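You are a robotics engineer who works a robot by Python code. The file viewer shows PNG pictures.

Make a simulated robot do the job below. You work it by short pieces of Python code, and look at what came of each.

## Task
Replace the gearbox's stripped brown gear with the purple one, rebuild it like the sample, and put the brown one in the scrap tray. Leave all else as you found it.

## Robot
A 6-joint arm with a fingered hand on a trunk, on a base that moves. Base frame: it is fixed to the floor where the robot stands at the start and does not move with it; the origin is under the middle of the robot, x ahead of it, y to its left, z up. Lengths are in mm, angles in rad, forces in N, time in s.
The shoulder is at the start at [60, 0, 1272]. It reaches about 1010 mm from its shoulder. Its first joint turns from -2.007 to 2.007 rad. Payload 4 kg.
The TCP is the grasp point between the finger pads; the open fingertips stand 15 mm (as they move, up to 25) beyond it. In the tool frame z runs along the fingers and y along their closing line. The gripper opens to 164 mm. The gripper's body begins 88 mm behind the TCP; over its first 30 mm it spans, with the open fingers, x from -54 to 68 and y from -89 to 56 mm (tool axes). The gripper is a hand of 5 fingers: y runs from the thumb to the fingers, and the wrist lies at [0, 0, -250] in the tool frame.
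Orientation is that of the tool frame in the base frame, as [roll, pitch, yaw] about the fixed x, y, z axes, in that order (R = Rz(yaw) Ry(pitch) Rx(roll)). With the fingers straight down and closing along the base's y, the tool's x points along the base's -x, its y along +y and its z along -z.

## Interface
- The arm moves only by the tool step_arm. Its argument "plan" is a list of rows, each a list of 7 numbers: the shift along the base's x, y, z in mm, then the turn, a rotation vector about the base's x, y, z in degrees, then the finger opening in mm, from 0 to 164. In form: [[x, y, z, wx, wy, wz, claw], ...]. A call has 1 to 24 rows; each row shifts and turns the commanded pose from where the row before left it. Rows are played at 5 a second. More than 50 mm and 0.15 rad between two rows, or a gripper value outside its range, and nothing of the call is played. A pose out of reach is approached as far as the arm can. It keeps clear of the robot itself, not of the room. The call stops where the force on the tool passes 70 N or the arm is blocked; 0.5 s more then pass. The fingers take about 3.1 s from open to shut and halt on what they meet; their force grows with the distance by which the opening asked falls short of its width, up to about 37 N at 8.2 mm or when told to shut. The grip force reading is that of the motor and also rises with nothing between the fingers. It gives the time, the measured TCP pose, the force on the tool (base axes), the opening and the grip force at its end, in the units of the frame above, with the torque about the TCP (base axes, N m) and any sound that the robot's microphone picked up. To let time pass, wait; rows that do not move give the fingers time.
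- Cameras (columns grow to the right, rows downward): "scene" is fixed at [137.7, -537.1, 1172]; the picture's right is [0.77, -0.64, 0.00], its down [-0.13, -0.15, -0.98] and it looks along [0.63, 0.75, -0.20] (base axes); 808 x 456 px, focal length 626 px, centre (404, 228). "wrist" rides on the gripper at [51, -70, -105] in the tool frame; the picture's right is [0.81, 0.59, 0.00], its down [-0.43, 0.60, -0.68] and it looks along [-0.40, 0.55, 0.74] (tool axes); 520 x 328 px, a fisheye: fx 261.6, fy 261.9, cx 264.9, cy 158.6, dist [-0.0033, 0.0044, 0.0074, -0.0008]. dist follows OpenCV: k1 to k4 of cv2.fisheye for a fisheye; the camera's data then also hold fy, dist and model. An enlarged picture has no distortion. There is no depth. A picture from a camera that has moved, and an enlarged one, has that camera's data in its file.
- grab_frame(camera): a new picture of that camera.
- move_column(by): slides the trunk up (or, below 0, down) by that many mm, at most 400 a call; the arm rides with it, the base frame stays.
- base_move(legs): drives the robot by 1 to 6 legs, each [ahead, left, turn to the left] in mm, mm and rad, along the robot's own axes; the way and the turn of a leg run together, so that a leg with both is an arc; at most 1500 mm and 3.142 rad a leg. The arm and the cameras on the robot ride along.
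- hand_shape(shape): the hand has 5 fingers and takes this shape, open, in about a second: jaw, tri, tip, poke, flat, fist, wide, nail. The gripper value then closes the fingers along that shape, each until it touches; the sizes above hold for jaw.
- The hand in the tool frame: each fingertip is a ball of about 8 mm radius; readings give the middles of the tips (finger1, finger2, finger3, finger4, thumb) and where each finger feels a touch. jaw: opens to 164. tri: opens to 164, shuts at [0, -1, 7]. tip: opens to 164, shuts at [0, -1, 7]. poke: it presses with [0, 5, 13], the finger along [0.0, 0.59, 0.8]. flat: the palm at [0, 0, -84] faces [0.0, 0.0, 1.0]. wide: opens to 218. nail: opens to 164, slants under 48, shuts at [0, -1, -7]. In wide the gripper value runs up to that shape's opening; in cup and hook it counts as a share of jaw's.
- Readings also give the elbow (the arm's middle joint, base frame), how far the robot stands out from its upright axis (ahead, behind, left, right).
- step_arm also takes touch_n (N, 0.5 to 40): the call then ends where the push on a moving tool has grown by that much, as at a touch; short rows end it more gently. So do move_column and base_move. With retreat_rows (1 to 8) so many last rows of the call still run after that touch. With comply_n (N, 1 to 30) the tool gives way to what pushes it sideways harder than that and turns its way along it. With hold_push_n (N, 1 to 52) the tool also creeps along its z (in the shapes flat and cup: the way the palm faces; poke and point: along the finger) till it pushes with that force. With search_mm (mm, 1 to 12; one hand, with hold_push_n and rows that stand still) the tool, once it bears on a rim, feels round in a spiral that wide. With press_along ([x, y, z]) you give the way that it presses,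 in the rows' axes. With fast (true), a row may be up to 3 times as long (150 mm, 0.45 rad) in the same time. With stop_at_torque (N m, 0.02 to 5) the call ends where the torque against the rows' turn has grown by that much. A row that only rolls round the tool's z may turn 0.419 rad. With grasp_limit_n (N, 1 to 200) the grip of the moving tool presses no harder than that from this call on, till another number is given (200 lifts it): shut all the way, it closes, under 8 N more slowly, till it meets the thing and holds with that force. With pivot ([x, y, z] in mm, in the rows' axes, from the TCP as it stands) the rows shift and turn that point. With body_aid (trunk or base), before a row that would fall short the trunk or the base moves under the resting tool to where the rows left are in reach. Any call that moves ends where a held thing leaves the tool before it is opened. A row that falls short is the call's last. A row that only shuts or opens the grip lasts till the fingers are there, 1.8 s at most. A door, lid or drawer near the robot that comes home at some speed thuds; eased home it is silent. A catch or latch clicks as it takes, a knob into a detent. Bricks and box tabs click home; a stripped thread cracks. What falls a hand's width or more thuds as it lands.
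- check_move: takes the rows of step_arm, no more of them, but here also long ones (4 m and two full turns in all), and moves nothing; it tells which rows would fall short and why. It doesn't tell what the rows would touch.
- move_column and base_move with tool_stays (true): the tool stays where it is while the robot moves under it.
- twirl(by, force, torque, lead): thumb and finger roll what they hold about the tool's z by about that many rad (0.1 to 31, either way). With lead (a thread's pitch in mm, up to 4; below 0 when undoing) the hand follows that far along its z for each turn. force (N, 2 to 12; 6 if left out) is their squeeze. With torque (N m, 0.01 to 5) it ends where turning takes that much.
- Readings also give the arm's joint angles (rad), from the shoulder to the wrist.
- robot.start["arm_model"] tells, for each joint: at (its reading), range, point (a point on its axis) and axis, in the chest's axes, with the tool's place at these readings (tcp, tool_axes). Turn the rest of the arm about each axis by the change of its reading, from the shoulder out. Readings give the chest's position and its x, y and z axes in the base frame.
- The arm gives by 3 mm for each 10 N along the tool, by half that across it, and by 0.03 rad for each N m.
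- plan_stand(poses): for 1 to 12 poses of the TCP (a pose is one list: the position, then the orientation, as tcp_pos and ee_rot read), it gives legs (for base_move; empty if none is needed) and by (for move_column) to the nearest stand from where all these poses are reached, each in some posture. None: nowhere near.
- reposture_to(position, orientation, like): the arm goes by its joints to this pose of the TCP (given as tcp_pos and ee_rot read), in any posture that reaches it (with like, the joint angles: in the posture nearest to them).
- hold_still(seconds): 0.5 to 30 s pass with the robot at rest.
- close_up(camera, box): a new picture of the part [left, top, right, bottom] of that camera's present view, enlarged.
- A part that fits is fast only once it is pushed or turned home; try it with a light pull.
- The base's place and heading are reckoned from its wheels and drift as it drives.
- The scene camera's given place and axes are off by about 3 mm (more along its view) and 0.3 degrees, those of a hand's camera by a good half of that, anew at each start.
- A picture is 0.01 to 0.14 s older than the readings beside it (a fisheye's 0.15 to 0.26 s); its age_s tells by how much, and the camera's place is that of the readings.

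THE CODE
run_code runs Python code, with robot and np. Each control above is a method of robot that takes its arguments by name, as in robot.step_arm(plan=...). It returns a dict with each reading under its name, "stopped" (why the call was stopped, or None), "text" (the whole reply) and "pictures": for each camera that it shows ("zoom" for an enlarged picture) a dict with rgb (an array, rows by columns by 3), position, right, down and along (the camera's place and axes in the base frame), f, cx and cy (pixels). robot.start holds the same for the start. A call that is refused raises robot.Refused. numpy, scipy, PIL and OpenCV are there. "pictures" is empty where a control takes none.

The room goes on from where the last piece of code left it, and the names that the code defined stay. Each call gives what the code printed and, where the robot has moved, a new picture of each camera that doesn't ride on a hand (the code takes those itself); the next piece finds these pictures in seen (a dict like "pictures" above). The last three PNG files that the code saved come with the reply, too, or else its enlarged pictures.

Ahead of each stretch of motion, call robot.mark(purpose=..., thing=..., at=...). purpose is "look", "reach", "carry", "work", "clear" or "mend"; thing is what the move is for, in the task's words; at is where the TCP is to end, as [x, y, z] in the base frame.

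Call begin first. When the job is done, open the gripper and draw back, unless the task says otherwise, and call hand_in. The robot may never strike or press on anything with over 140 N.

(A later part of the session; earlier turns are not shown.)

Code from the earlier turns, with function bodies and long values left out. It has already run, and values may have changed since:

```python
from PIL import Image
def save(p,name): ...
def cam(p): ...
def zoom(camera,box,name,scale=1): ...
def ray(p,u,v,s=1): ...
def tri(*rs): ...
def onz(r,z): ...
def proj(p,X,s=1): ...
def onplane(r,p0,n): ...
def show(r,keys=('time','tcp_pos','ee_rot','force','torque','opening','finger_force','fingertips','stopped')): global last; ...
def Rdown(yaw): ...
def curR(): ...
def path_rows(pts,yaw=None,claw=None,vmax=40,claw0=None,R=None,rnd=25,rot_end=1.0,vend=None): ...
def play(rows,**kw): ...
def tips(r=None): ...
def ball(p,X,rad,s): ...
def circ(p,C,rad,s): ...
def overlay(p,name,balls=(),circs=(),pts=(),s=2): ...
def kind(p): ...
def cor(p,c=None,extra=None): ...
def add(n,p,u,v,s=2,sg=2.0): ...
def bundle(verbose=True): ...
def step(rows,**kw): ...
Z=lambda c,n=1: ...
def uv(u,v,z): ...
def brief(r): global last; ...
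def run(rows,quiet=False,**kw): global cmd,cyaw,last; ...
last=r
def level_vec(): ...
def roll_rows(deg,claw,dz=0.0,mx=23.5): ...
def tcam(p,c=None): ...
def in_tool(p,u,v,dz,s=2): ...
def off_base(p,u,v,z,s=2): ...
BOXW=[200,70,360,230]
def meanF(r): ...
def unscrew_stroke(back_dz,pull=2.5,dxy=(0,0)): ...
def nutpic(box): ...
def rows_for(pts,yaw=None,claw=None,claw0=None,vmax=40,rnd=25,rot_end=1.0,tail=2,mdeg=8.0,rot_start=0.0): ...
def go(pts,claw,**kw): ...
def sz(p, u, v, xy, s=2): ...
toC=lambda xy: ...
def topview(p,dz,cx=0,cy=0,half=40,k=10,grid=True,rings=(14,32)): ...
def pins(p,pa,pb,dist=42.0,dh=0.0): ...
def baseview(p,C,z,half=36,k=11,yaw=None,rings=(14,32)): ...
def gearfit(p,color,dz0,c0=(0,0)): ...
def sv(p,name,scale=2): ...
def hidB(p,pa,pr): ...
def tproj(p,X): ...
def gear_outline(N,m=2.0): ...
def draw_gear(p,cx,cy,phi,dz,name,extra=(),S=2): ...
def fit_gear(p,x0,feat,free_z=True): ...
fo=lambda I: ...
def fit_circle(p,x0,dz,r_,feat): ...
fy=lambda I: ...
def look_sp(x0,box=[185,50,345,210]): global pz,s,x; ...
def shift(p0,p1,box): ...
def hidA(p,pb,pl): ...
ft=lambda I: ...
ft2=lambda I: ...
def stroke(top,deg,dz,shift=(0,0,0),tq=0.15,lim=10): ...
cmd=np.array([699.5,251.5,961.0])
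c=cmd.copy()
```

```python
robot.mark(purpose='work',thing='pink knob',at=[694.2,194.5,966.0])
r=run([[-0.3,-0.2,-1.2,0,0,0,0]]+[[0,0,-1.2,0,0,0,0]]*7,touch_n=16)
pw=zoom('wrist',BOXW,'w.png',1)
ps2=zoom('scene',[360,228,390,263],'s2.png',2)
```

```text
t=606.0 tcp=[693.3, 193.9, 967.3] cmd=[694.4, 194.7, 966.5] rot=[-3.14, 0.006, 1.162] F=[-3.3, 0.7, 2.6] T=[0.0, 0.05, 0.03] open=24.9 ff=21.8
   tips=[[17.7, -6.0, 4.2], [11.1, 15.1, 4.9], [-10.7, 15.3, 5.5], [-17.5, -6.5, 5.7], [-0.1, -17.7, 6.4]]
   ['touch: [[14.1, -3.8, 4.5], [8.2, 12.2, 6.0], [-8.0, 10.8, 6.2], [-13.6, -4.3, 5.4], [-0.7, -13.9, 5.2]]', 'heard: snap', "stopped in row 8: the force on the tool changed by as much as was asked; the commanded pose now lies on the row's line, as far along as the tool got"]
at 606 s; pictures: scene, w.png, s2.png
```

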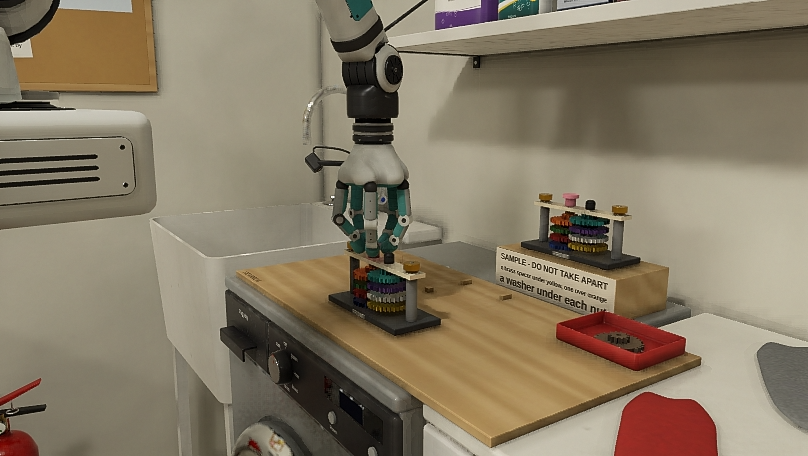

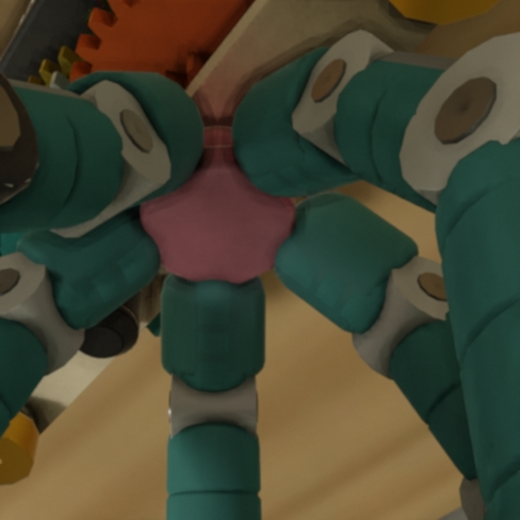

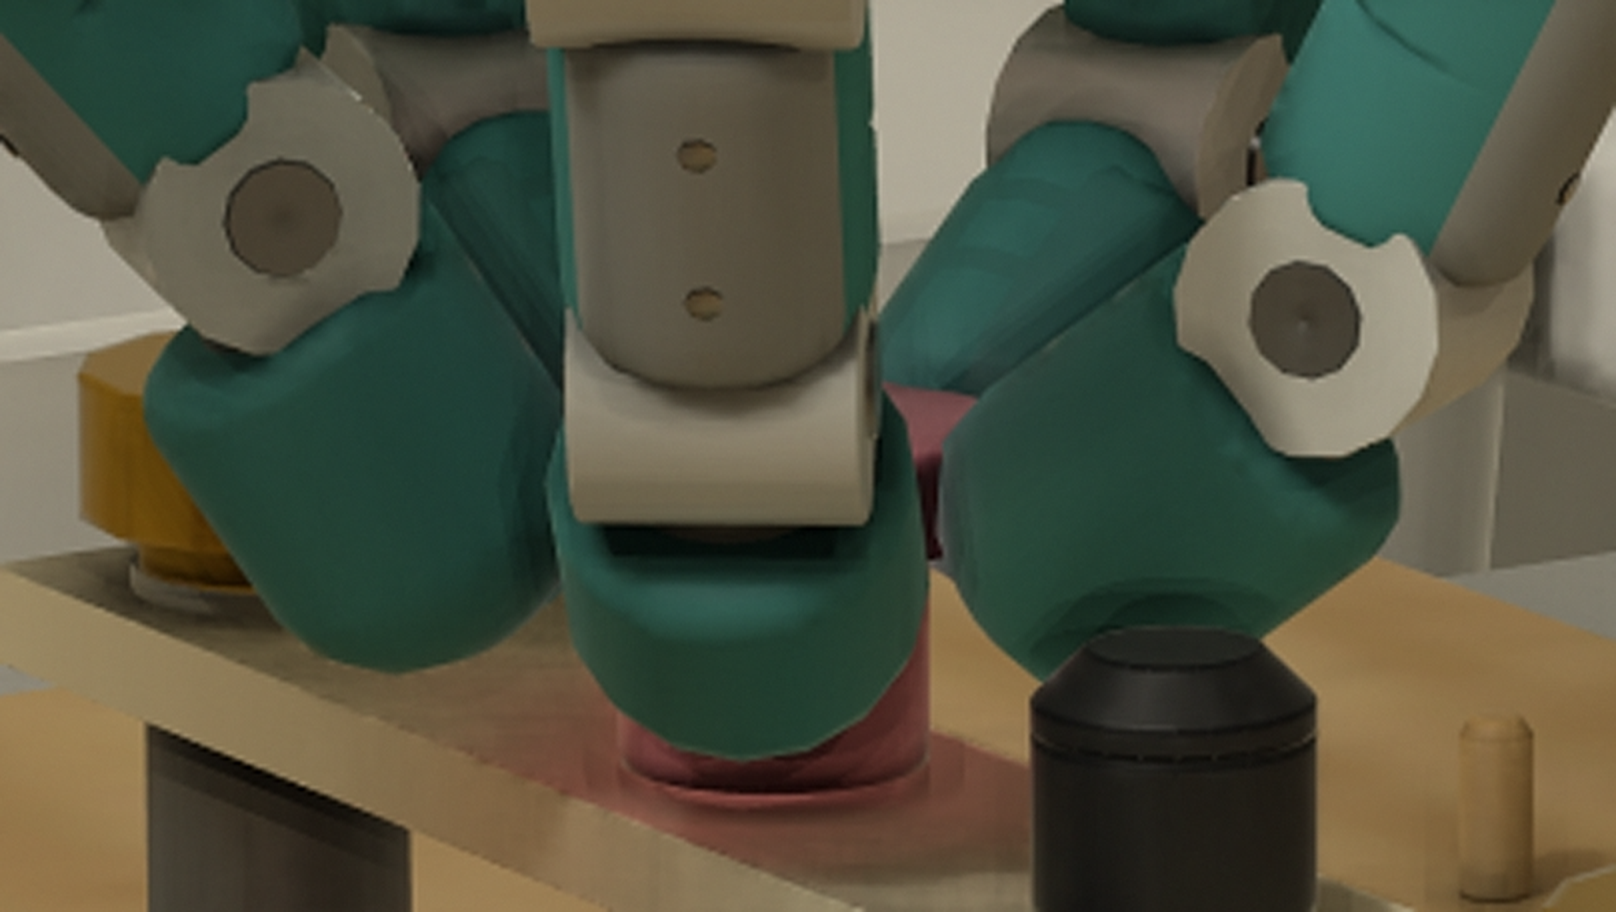

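```python
r=run([[-0.8,0.1,1.0,0,0,0,0],[0,0,0.7,0,0,0,0],[0,0,0.7,0,0,0,0],[0,0,0.6,0,0,0,0]]+Z(0,3))
ps2=zoom('scene',[360,228,390,263],'s2.png',2)
```

```text
t=607.5 tcp=[693.4, 192.8, 967.5] cmd=[693.6, 194.8, 969.5] rot=[-3.14, 0.004, 1.161] F=[0.8, 2.5, -4.0] T=[0.01, -0.03, -0.02] open=24.2 ff=21.8
   tips=[[19.1, -6.0, 6.2], [11.0, 16.1, 6.0], [-10.7, 15.3, 5.5], [-17.5, -6.5, 5.7], [-0.1, -17.7, 6.4]]
   ['mean force: [1.17, 2.19, -2.85]', 'touch: [[13.6, -3.8, 5.7], [7.9, 12.5, 5.4], [-7.7, 10.7, 6.4], [-12.0, -3.8, 6.5], [-0.1, -14.1, 6.0]]']
at 608 s; pictures: scene, s2.png
```

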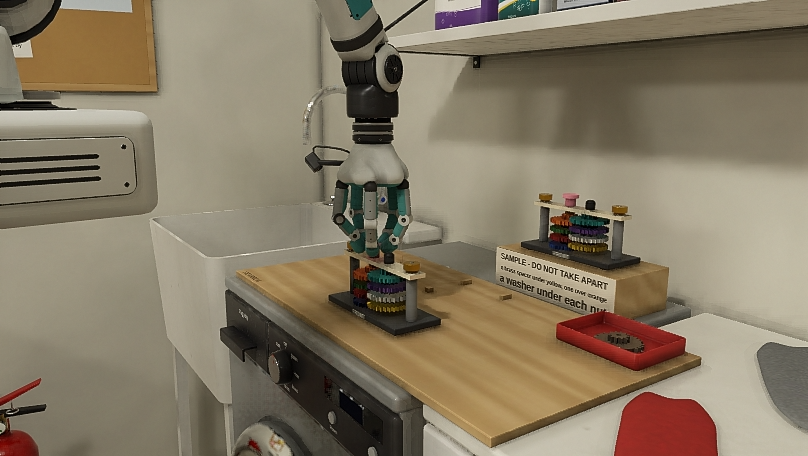

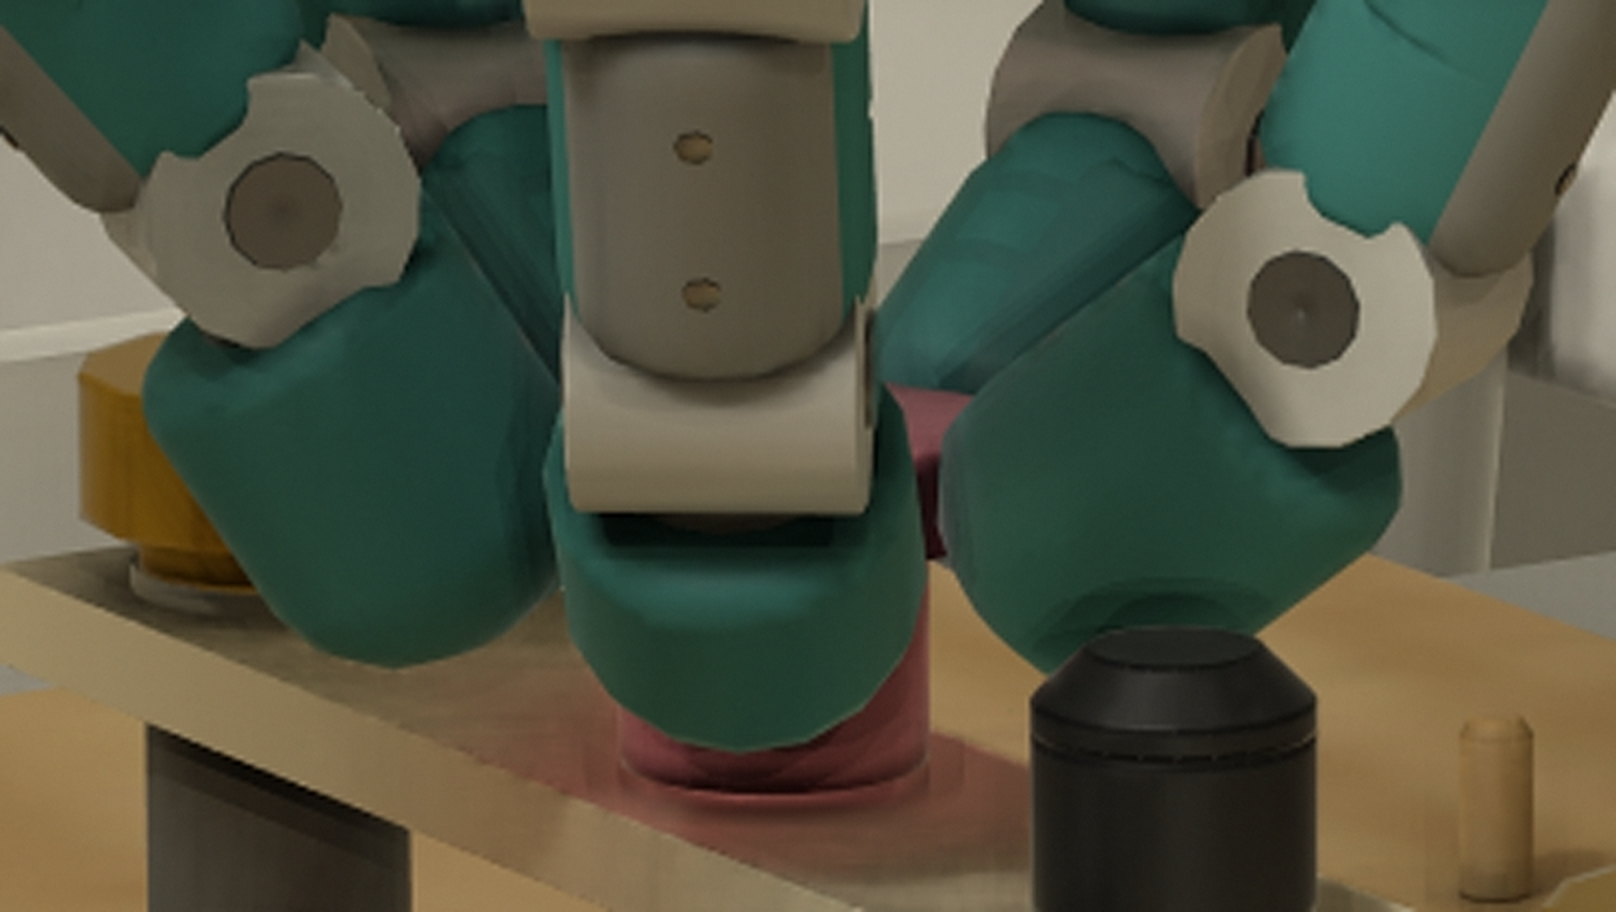

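```python
robot.mark(purpose='clear',thing='pink knob',at=[580.0,230.0,1070.0])
run([[0,0,-0.8,0,0,0,40]]+Z(40,2),quiet=True,grasp_limit_n=200)
run([[0,0,7,0,0,0,40],[0,0,16,0,0,0,40],[-5,2,24,0,0,0,40],[-18,6,25,0,0,0,55],[-32,10,17,0,0,0,70],[-33,10,8,0,0,0,80],[-19,5,3,0,0,0,80],[-6,2,1,0,0,0,80]]+Z(80,2))
pg=zoom('scene',[315,232,455,340],'g.png',2)
psm=zoom('scene',[510,180,660,275],'sm.png',2)
pw=robot.grab_frame(camera='wrist')['pictures']['wrist']; Image.fromarray(pw['rgb']).resize((1040,656),Image.LANCZOS).save('w.png')
```

```text
t=609.5 tcp=[692.4, 193.1, 966.7] cmd=[693.6, 194.8, 968.7] rot=[-3.14, 0.006, 1.161] F=[-0.5, 0.3, -0.8] T=[0.0, 0.01, -0.01] open=40.7 ff=0.0
   tips=[[27.7, -9.5, 6.5], [17.3, 23.0, 6.1], [-17.0, 22.6, 6.2], [-27.1, -9.8, 5.7], [-0.5, -26.6, 6.5]]
   ['mean force: [-0.04, 0.39, -0.06]']
t=611.6 tcp=[579.0, 230.7, 1067.3] cmd=[580.6, 229.8, 1069.7] rot=[-3.141, 0.006, 1.161] F=[0.7, 0.0, -0.1] T=[0.0, 0.01, 0.03] open=80.6 ff=0.0
   tips=[[44.5, -14.8, 6.1], [27.8, 38.8, 7.9], [-28.4, 38.9, 6.0], [-46.3, -15.3, 6.4], [-0.1, -48.1, 5.4]]
   ['mean force: [-0.18, 0.41, -0.07]']
at 612 s; pictures: scene, g.png, sm.png, w.png
```

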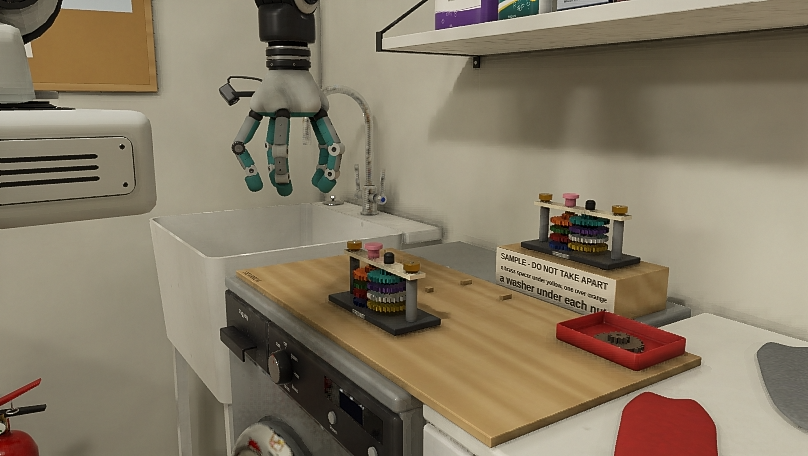

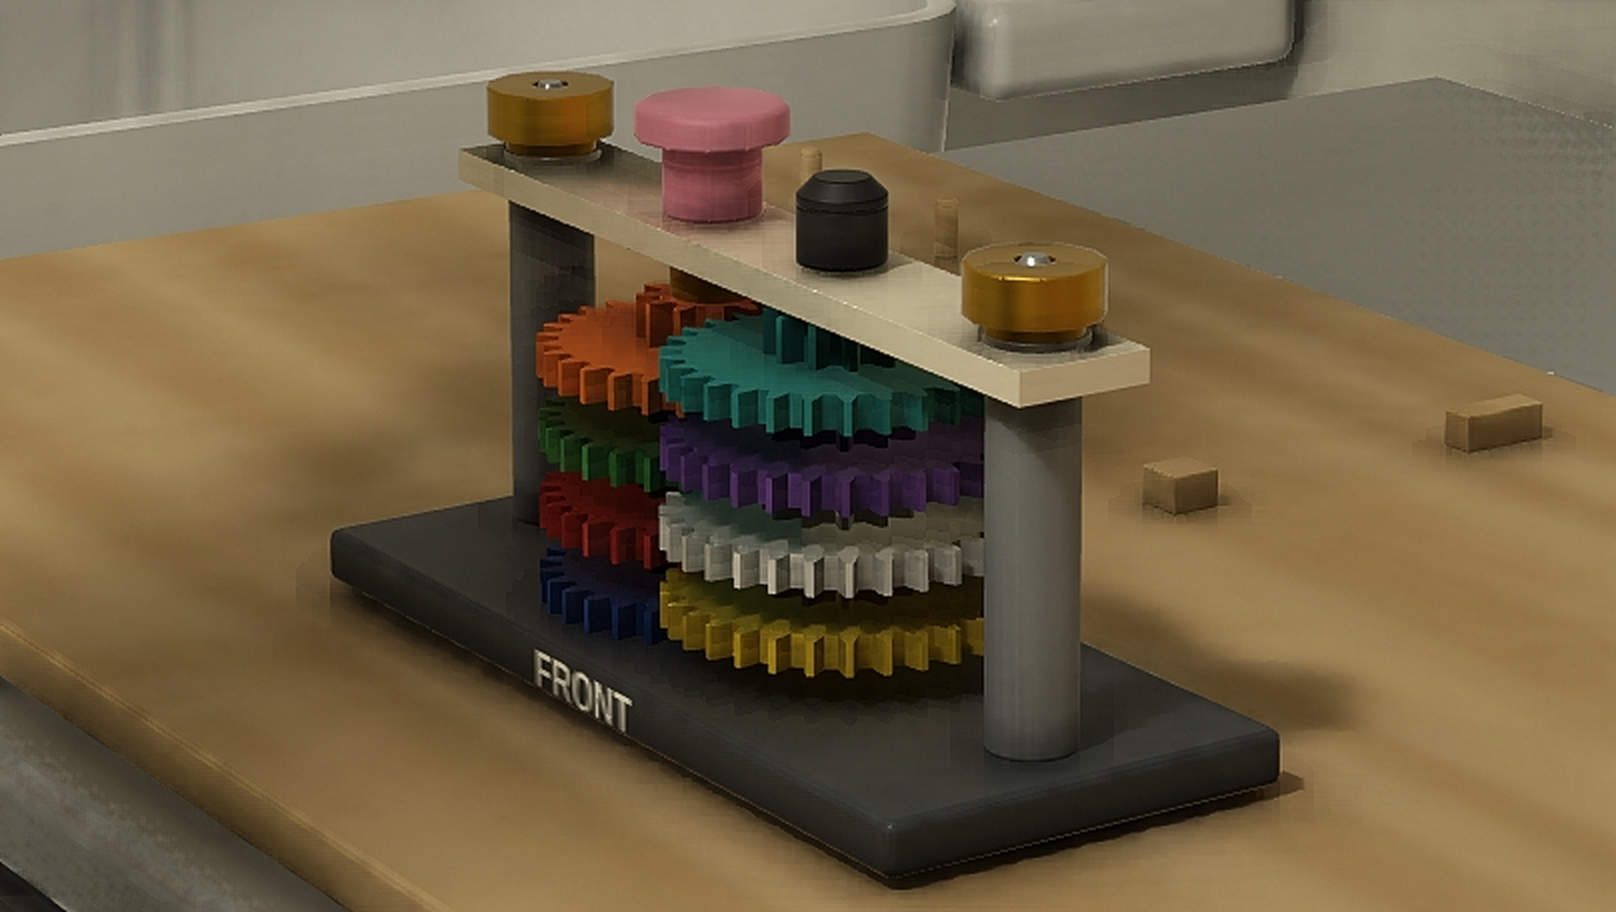

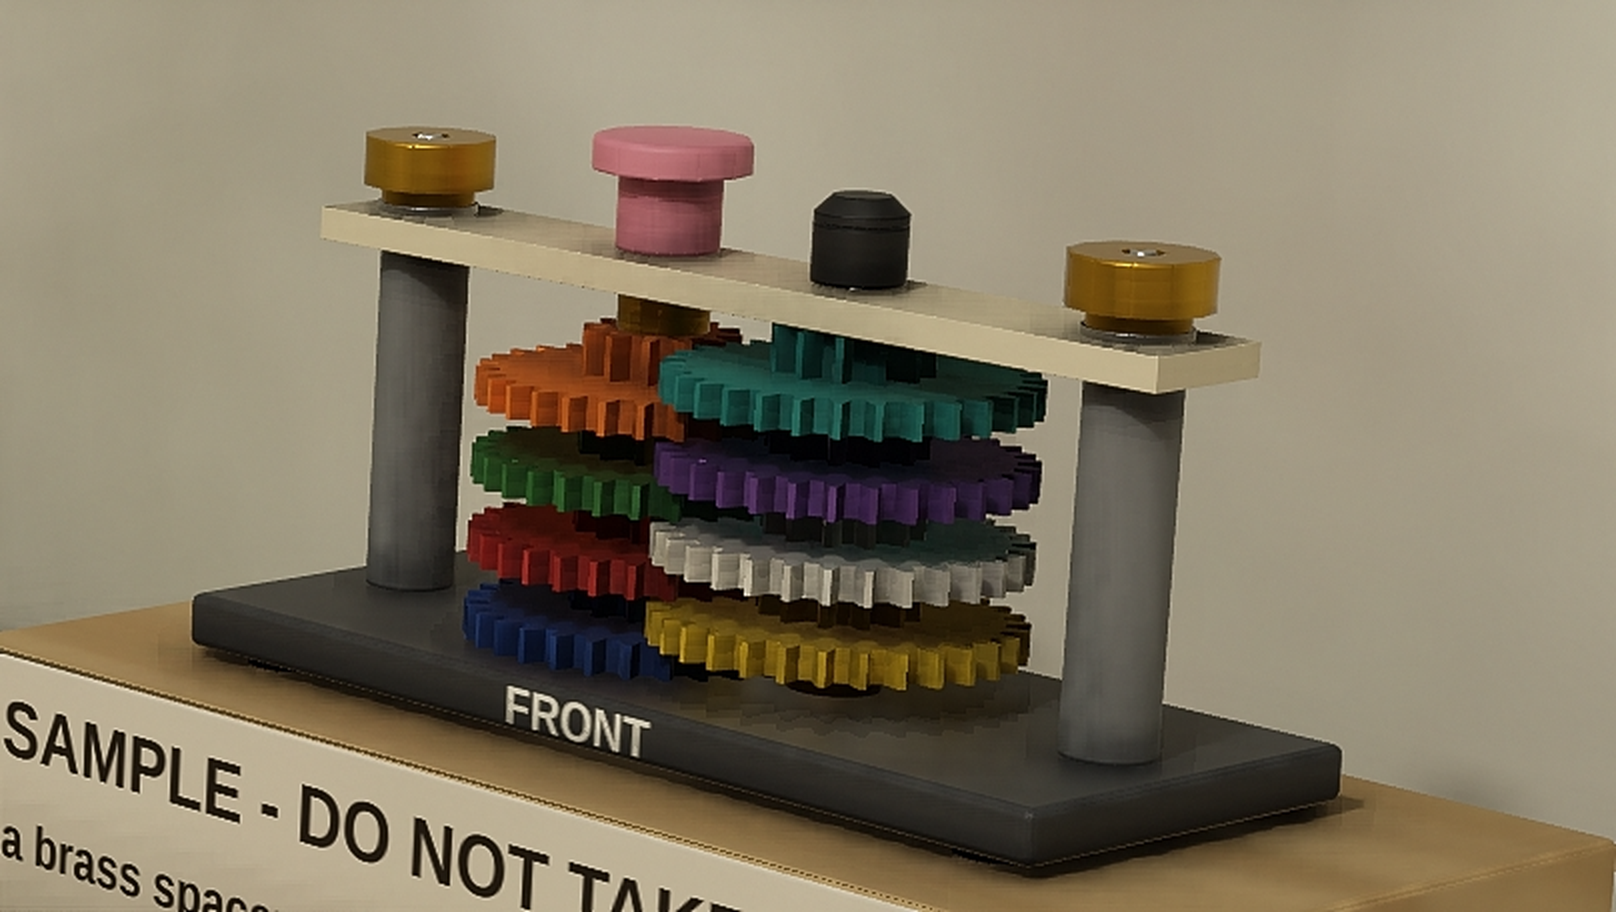

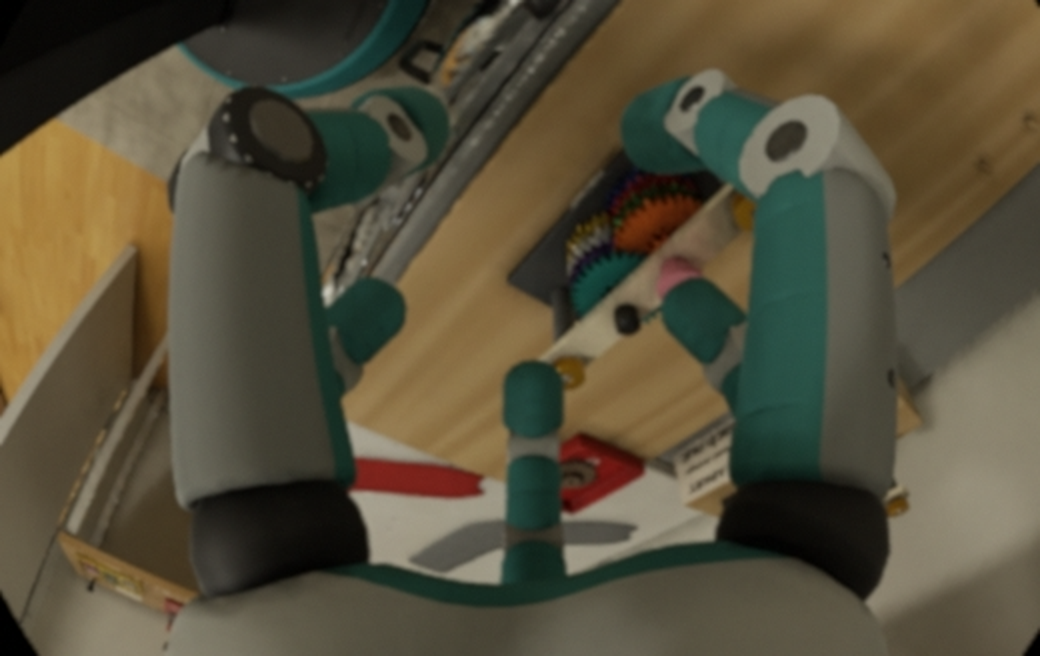

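```python
pt=zoom('scene',[545,300,700,380],'t.png',1)
now=robot.grab_frame(camera='scene')['pictures']['scene']['rgb']; st=robot.start['pictures']['scene']['rgb']
Image.fromarray(np.vstack([st,now])).resize((1212,1368),Image.LANCZOS).save('cmp.png')
```

```text
at 612 s; pictures: t.png, cmp.png
```

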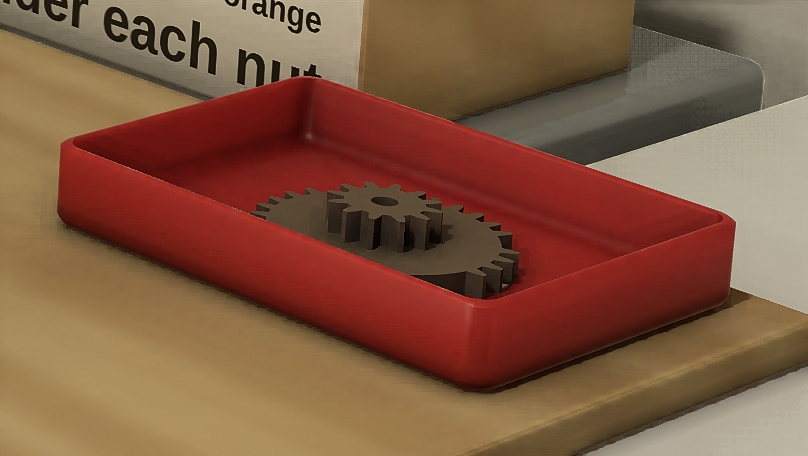

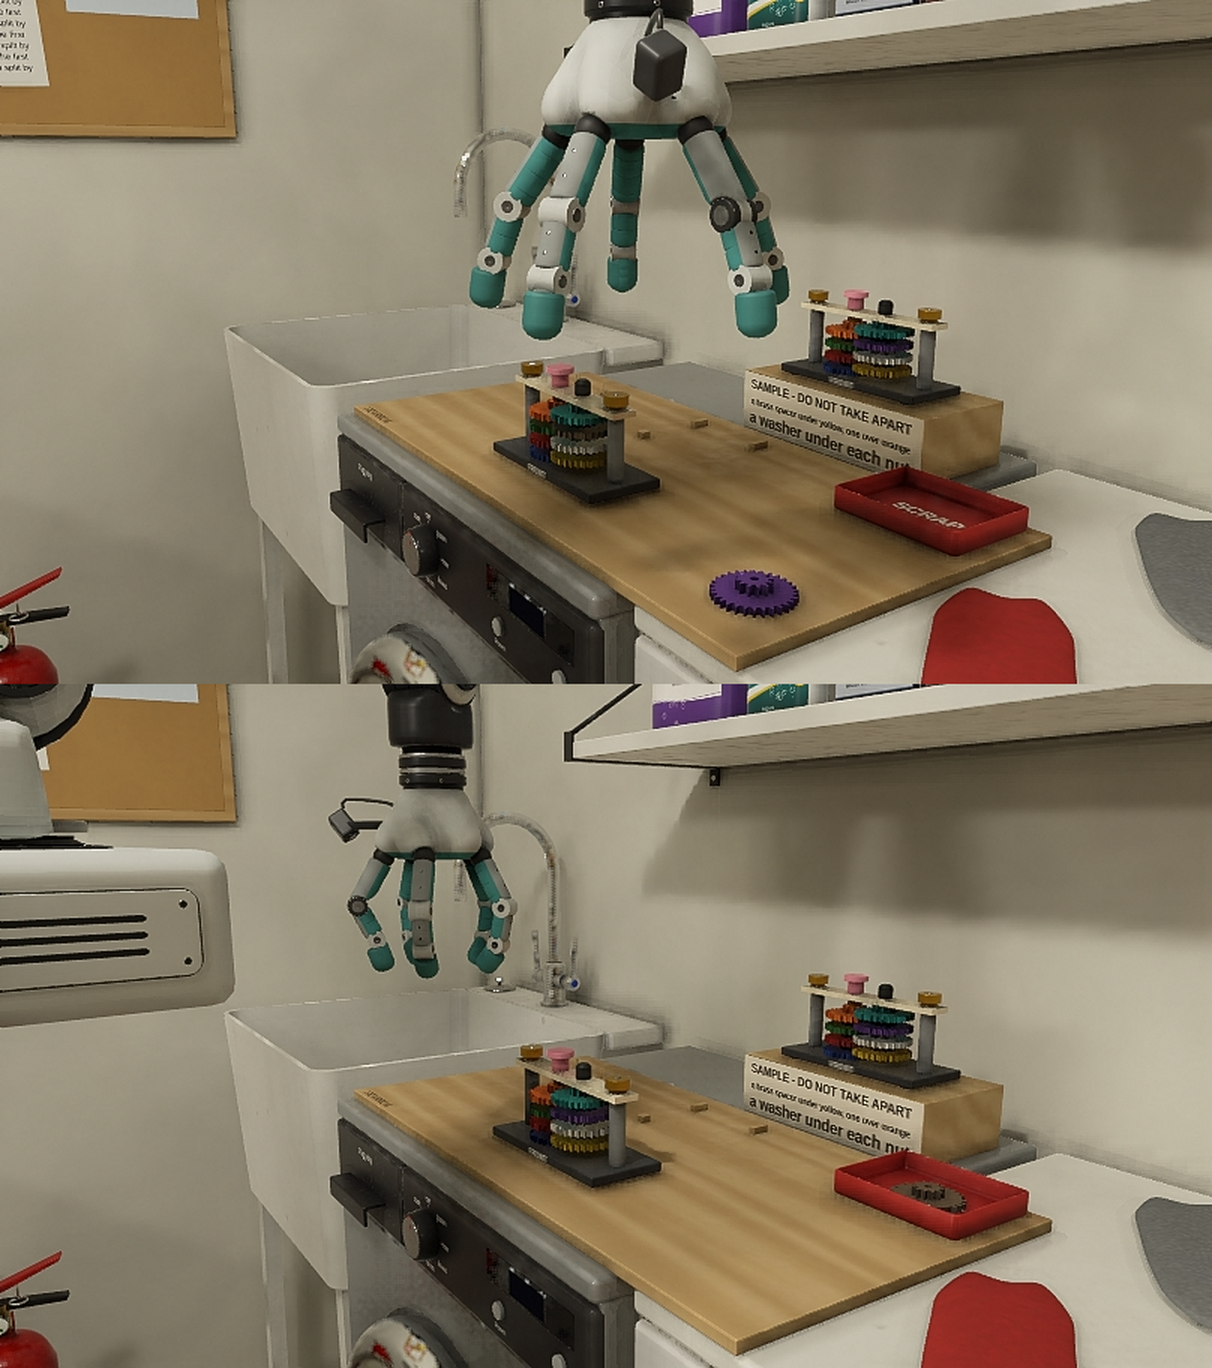

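Request:
hand_in()

```text
Handed in.
```

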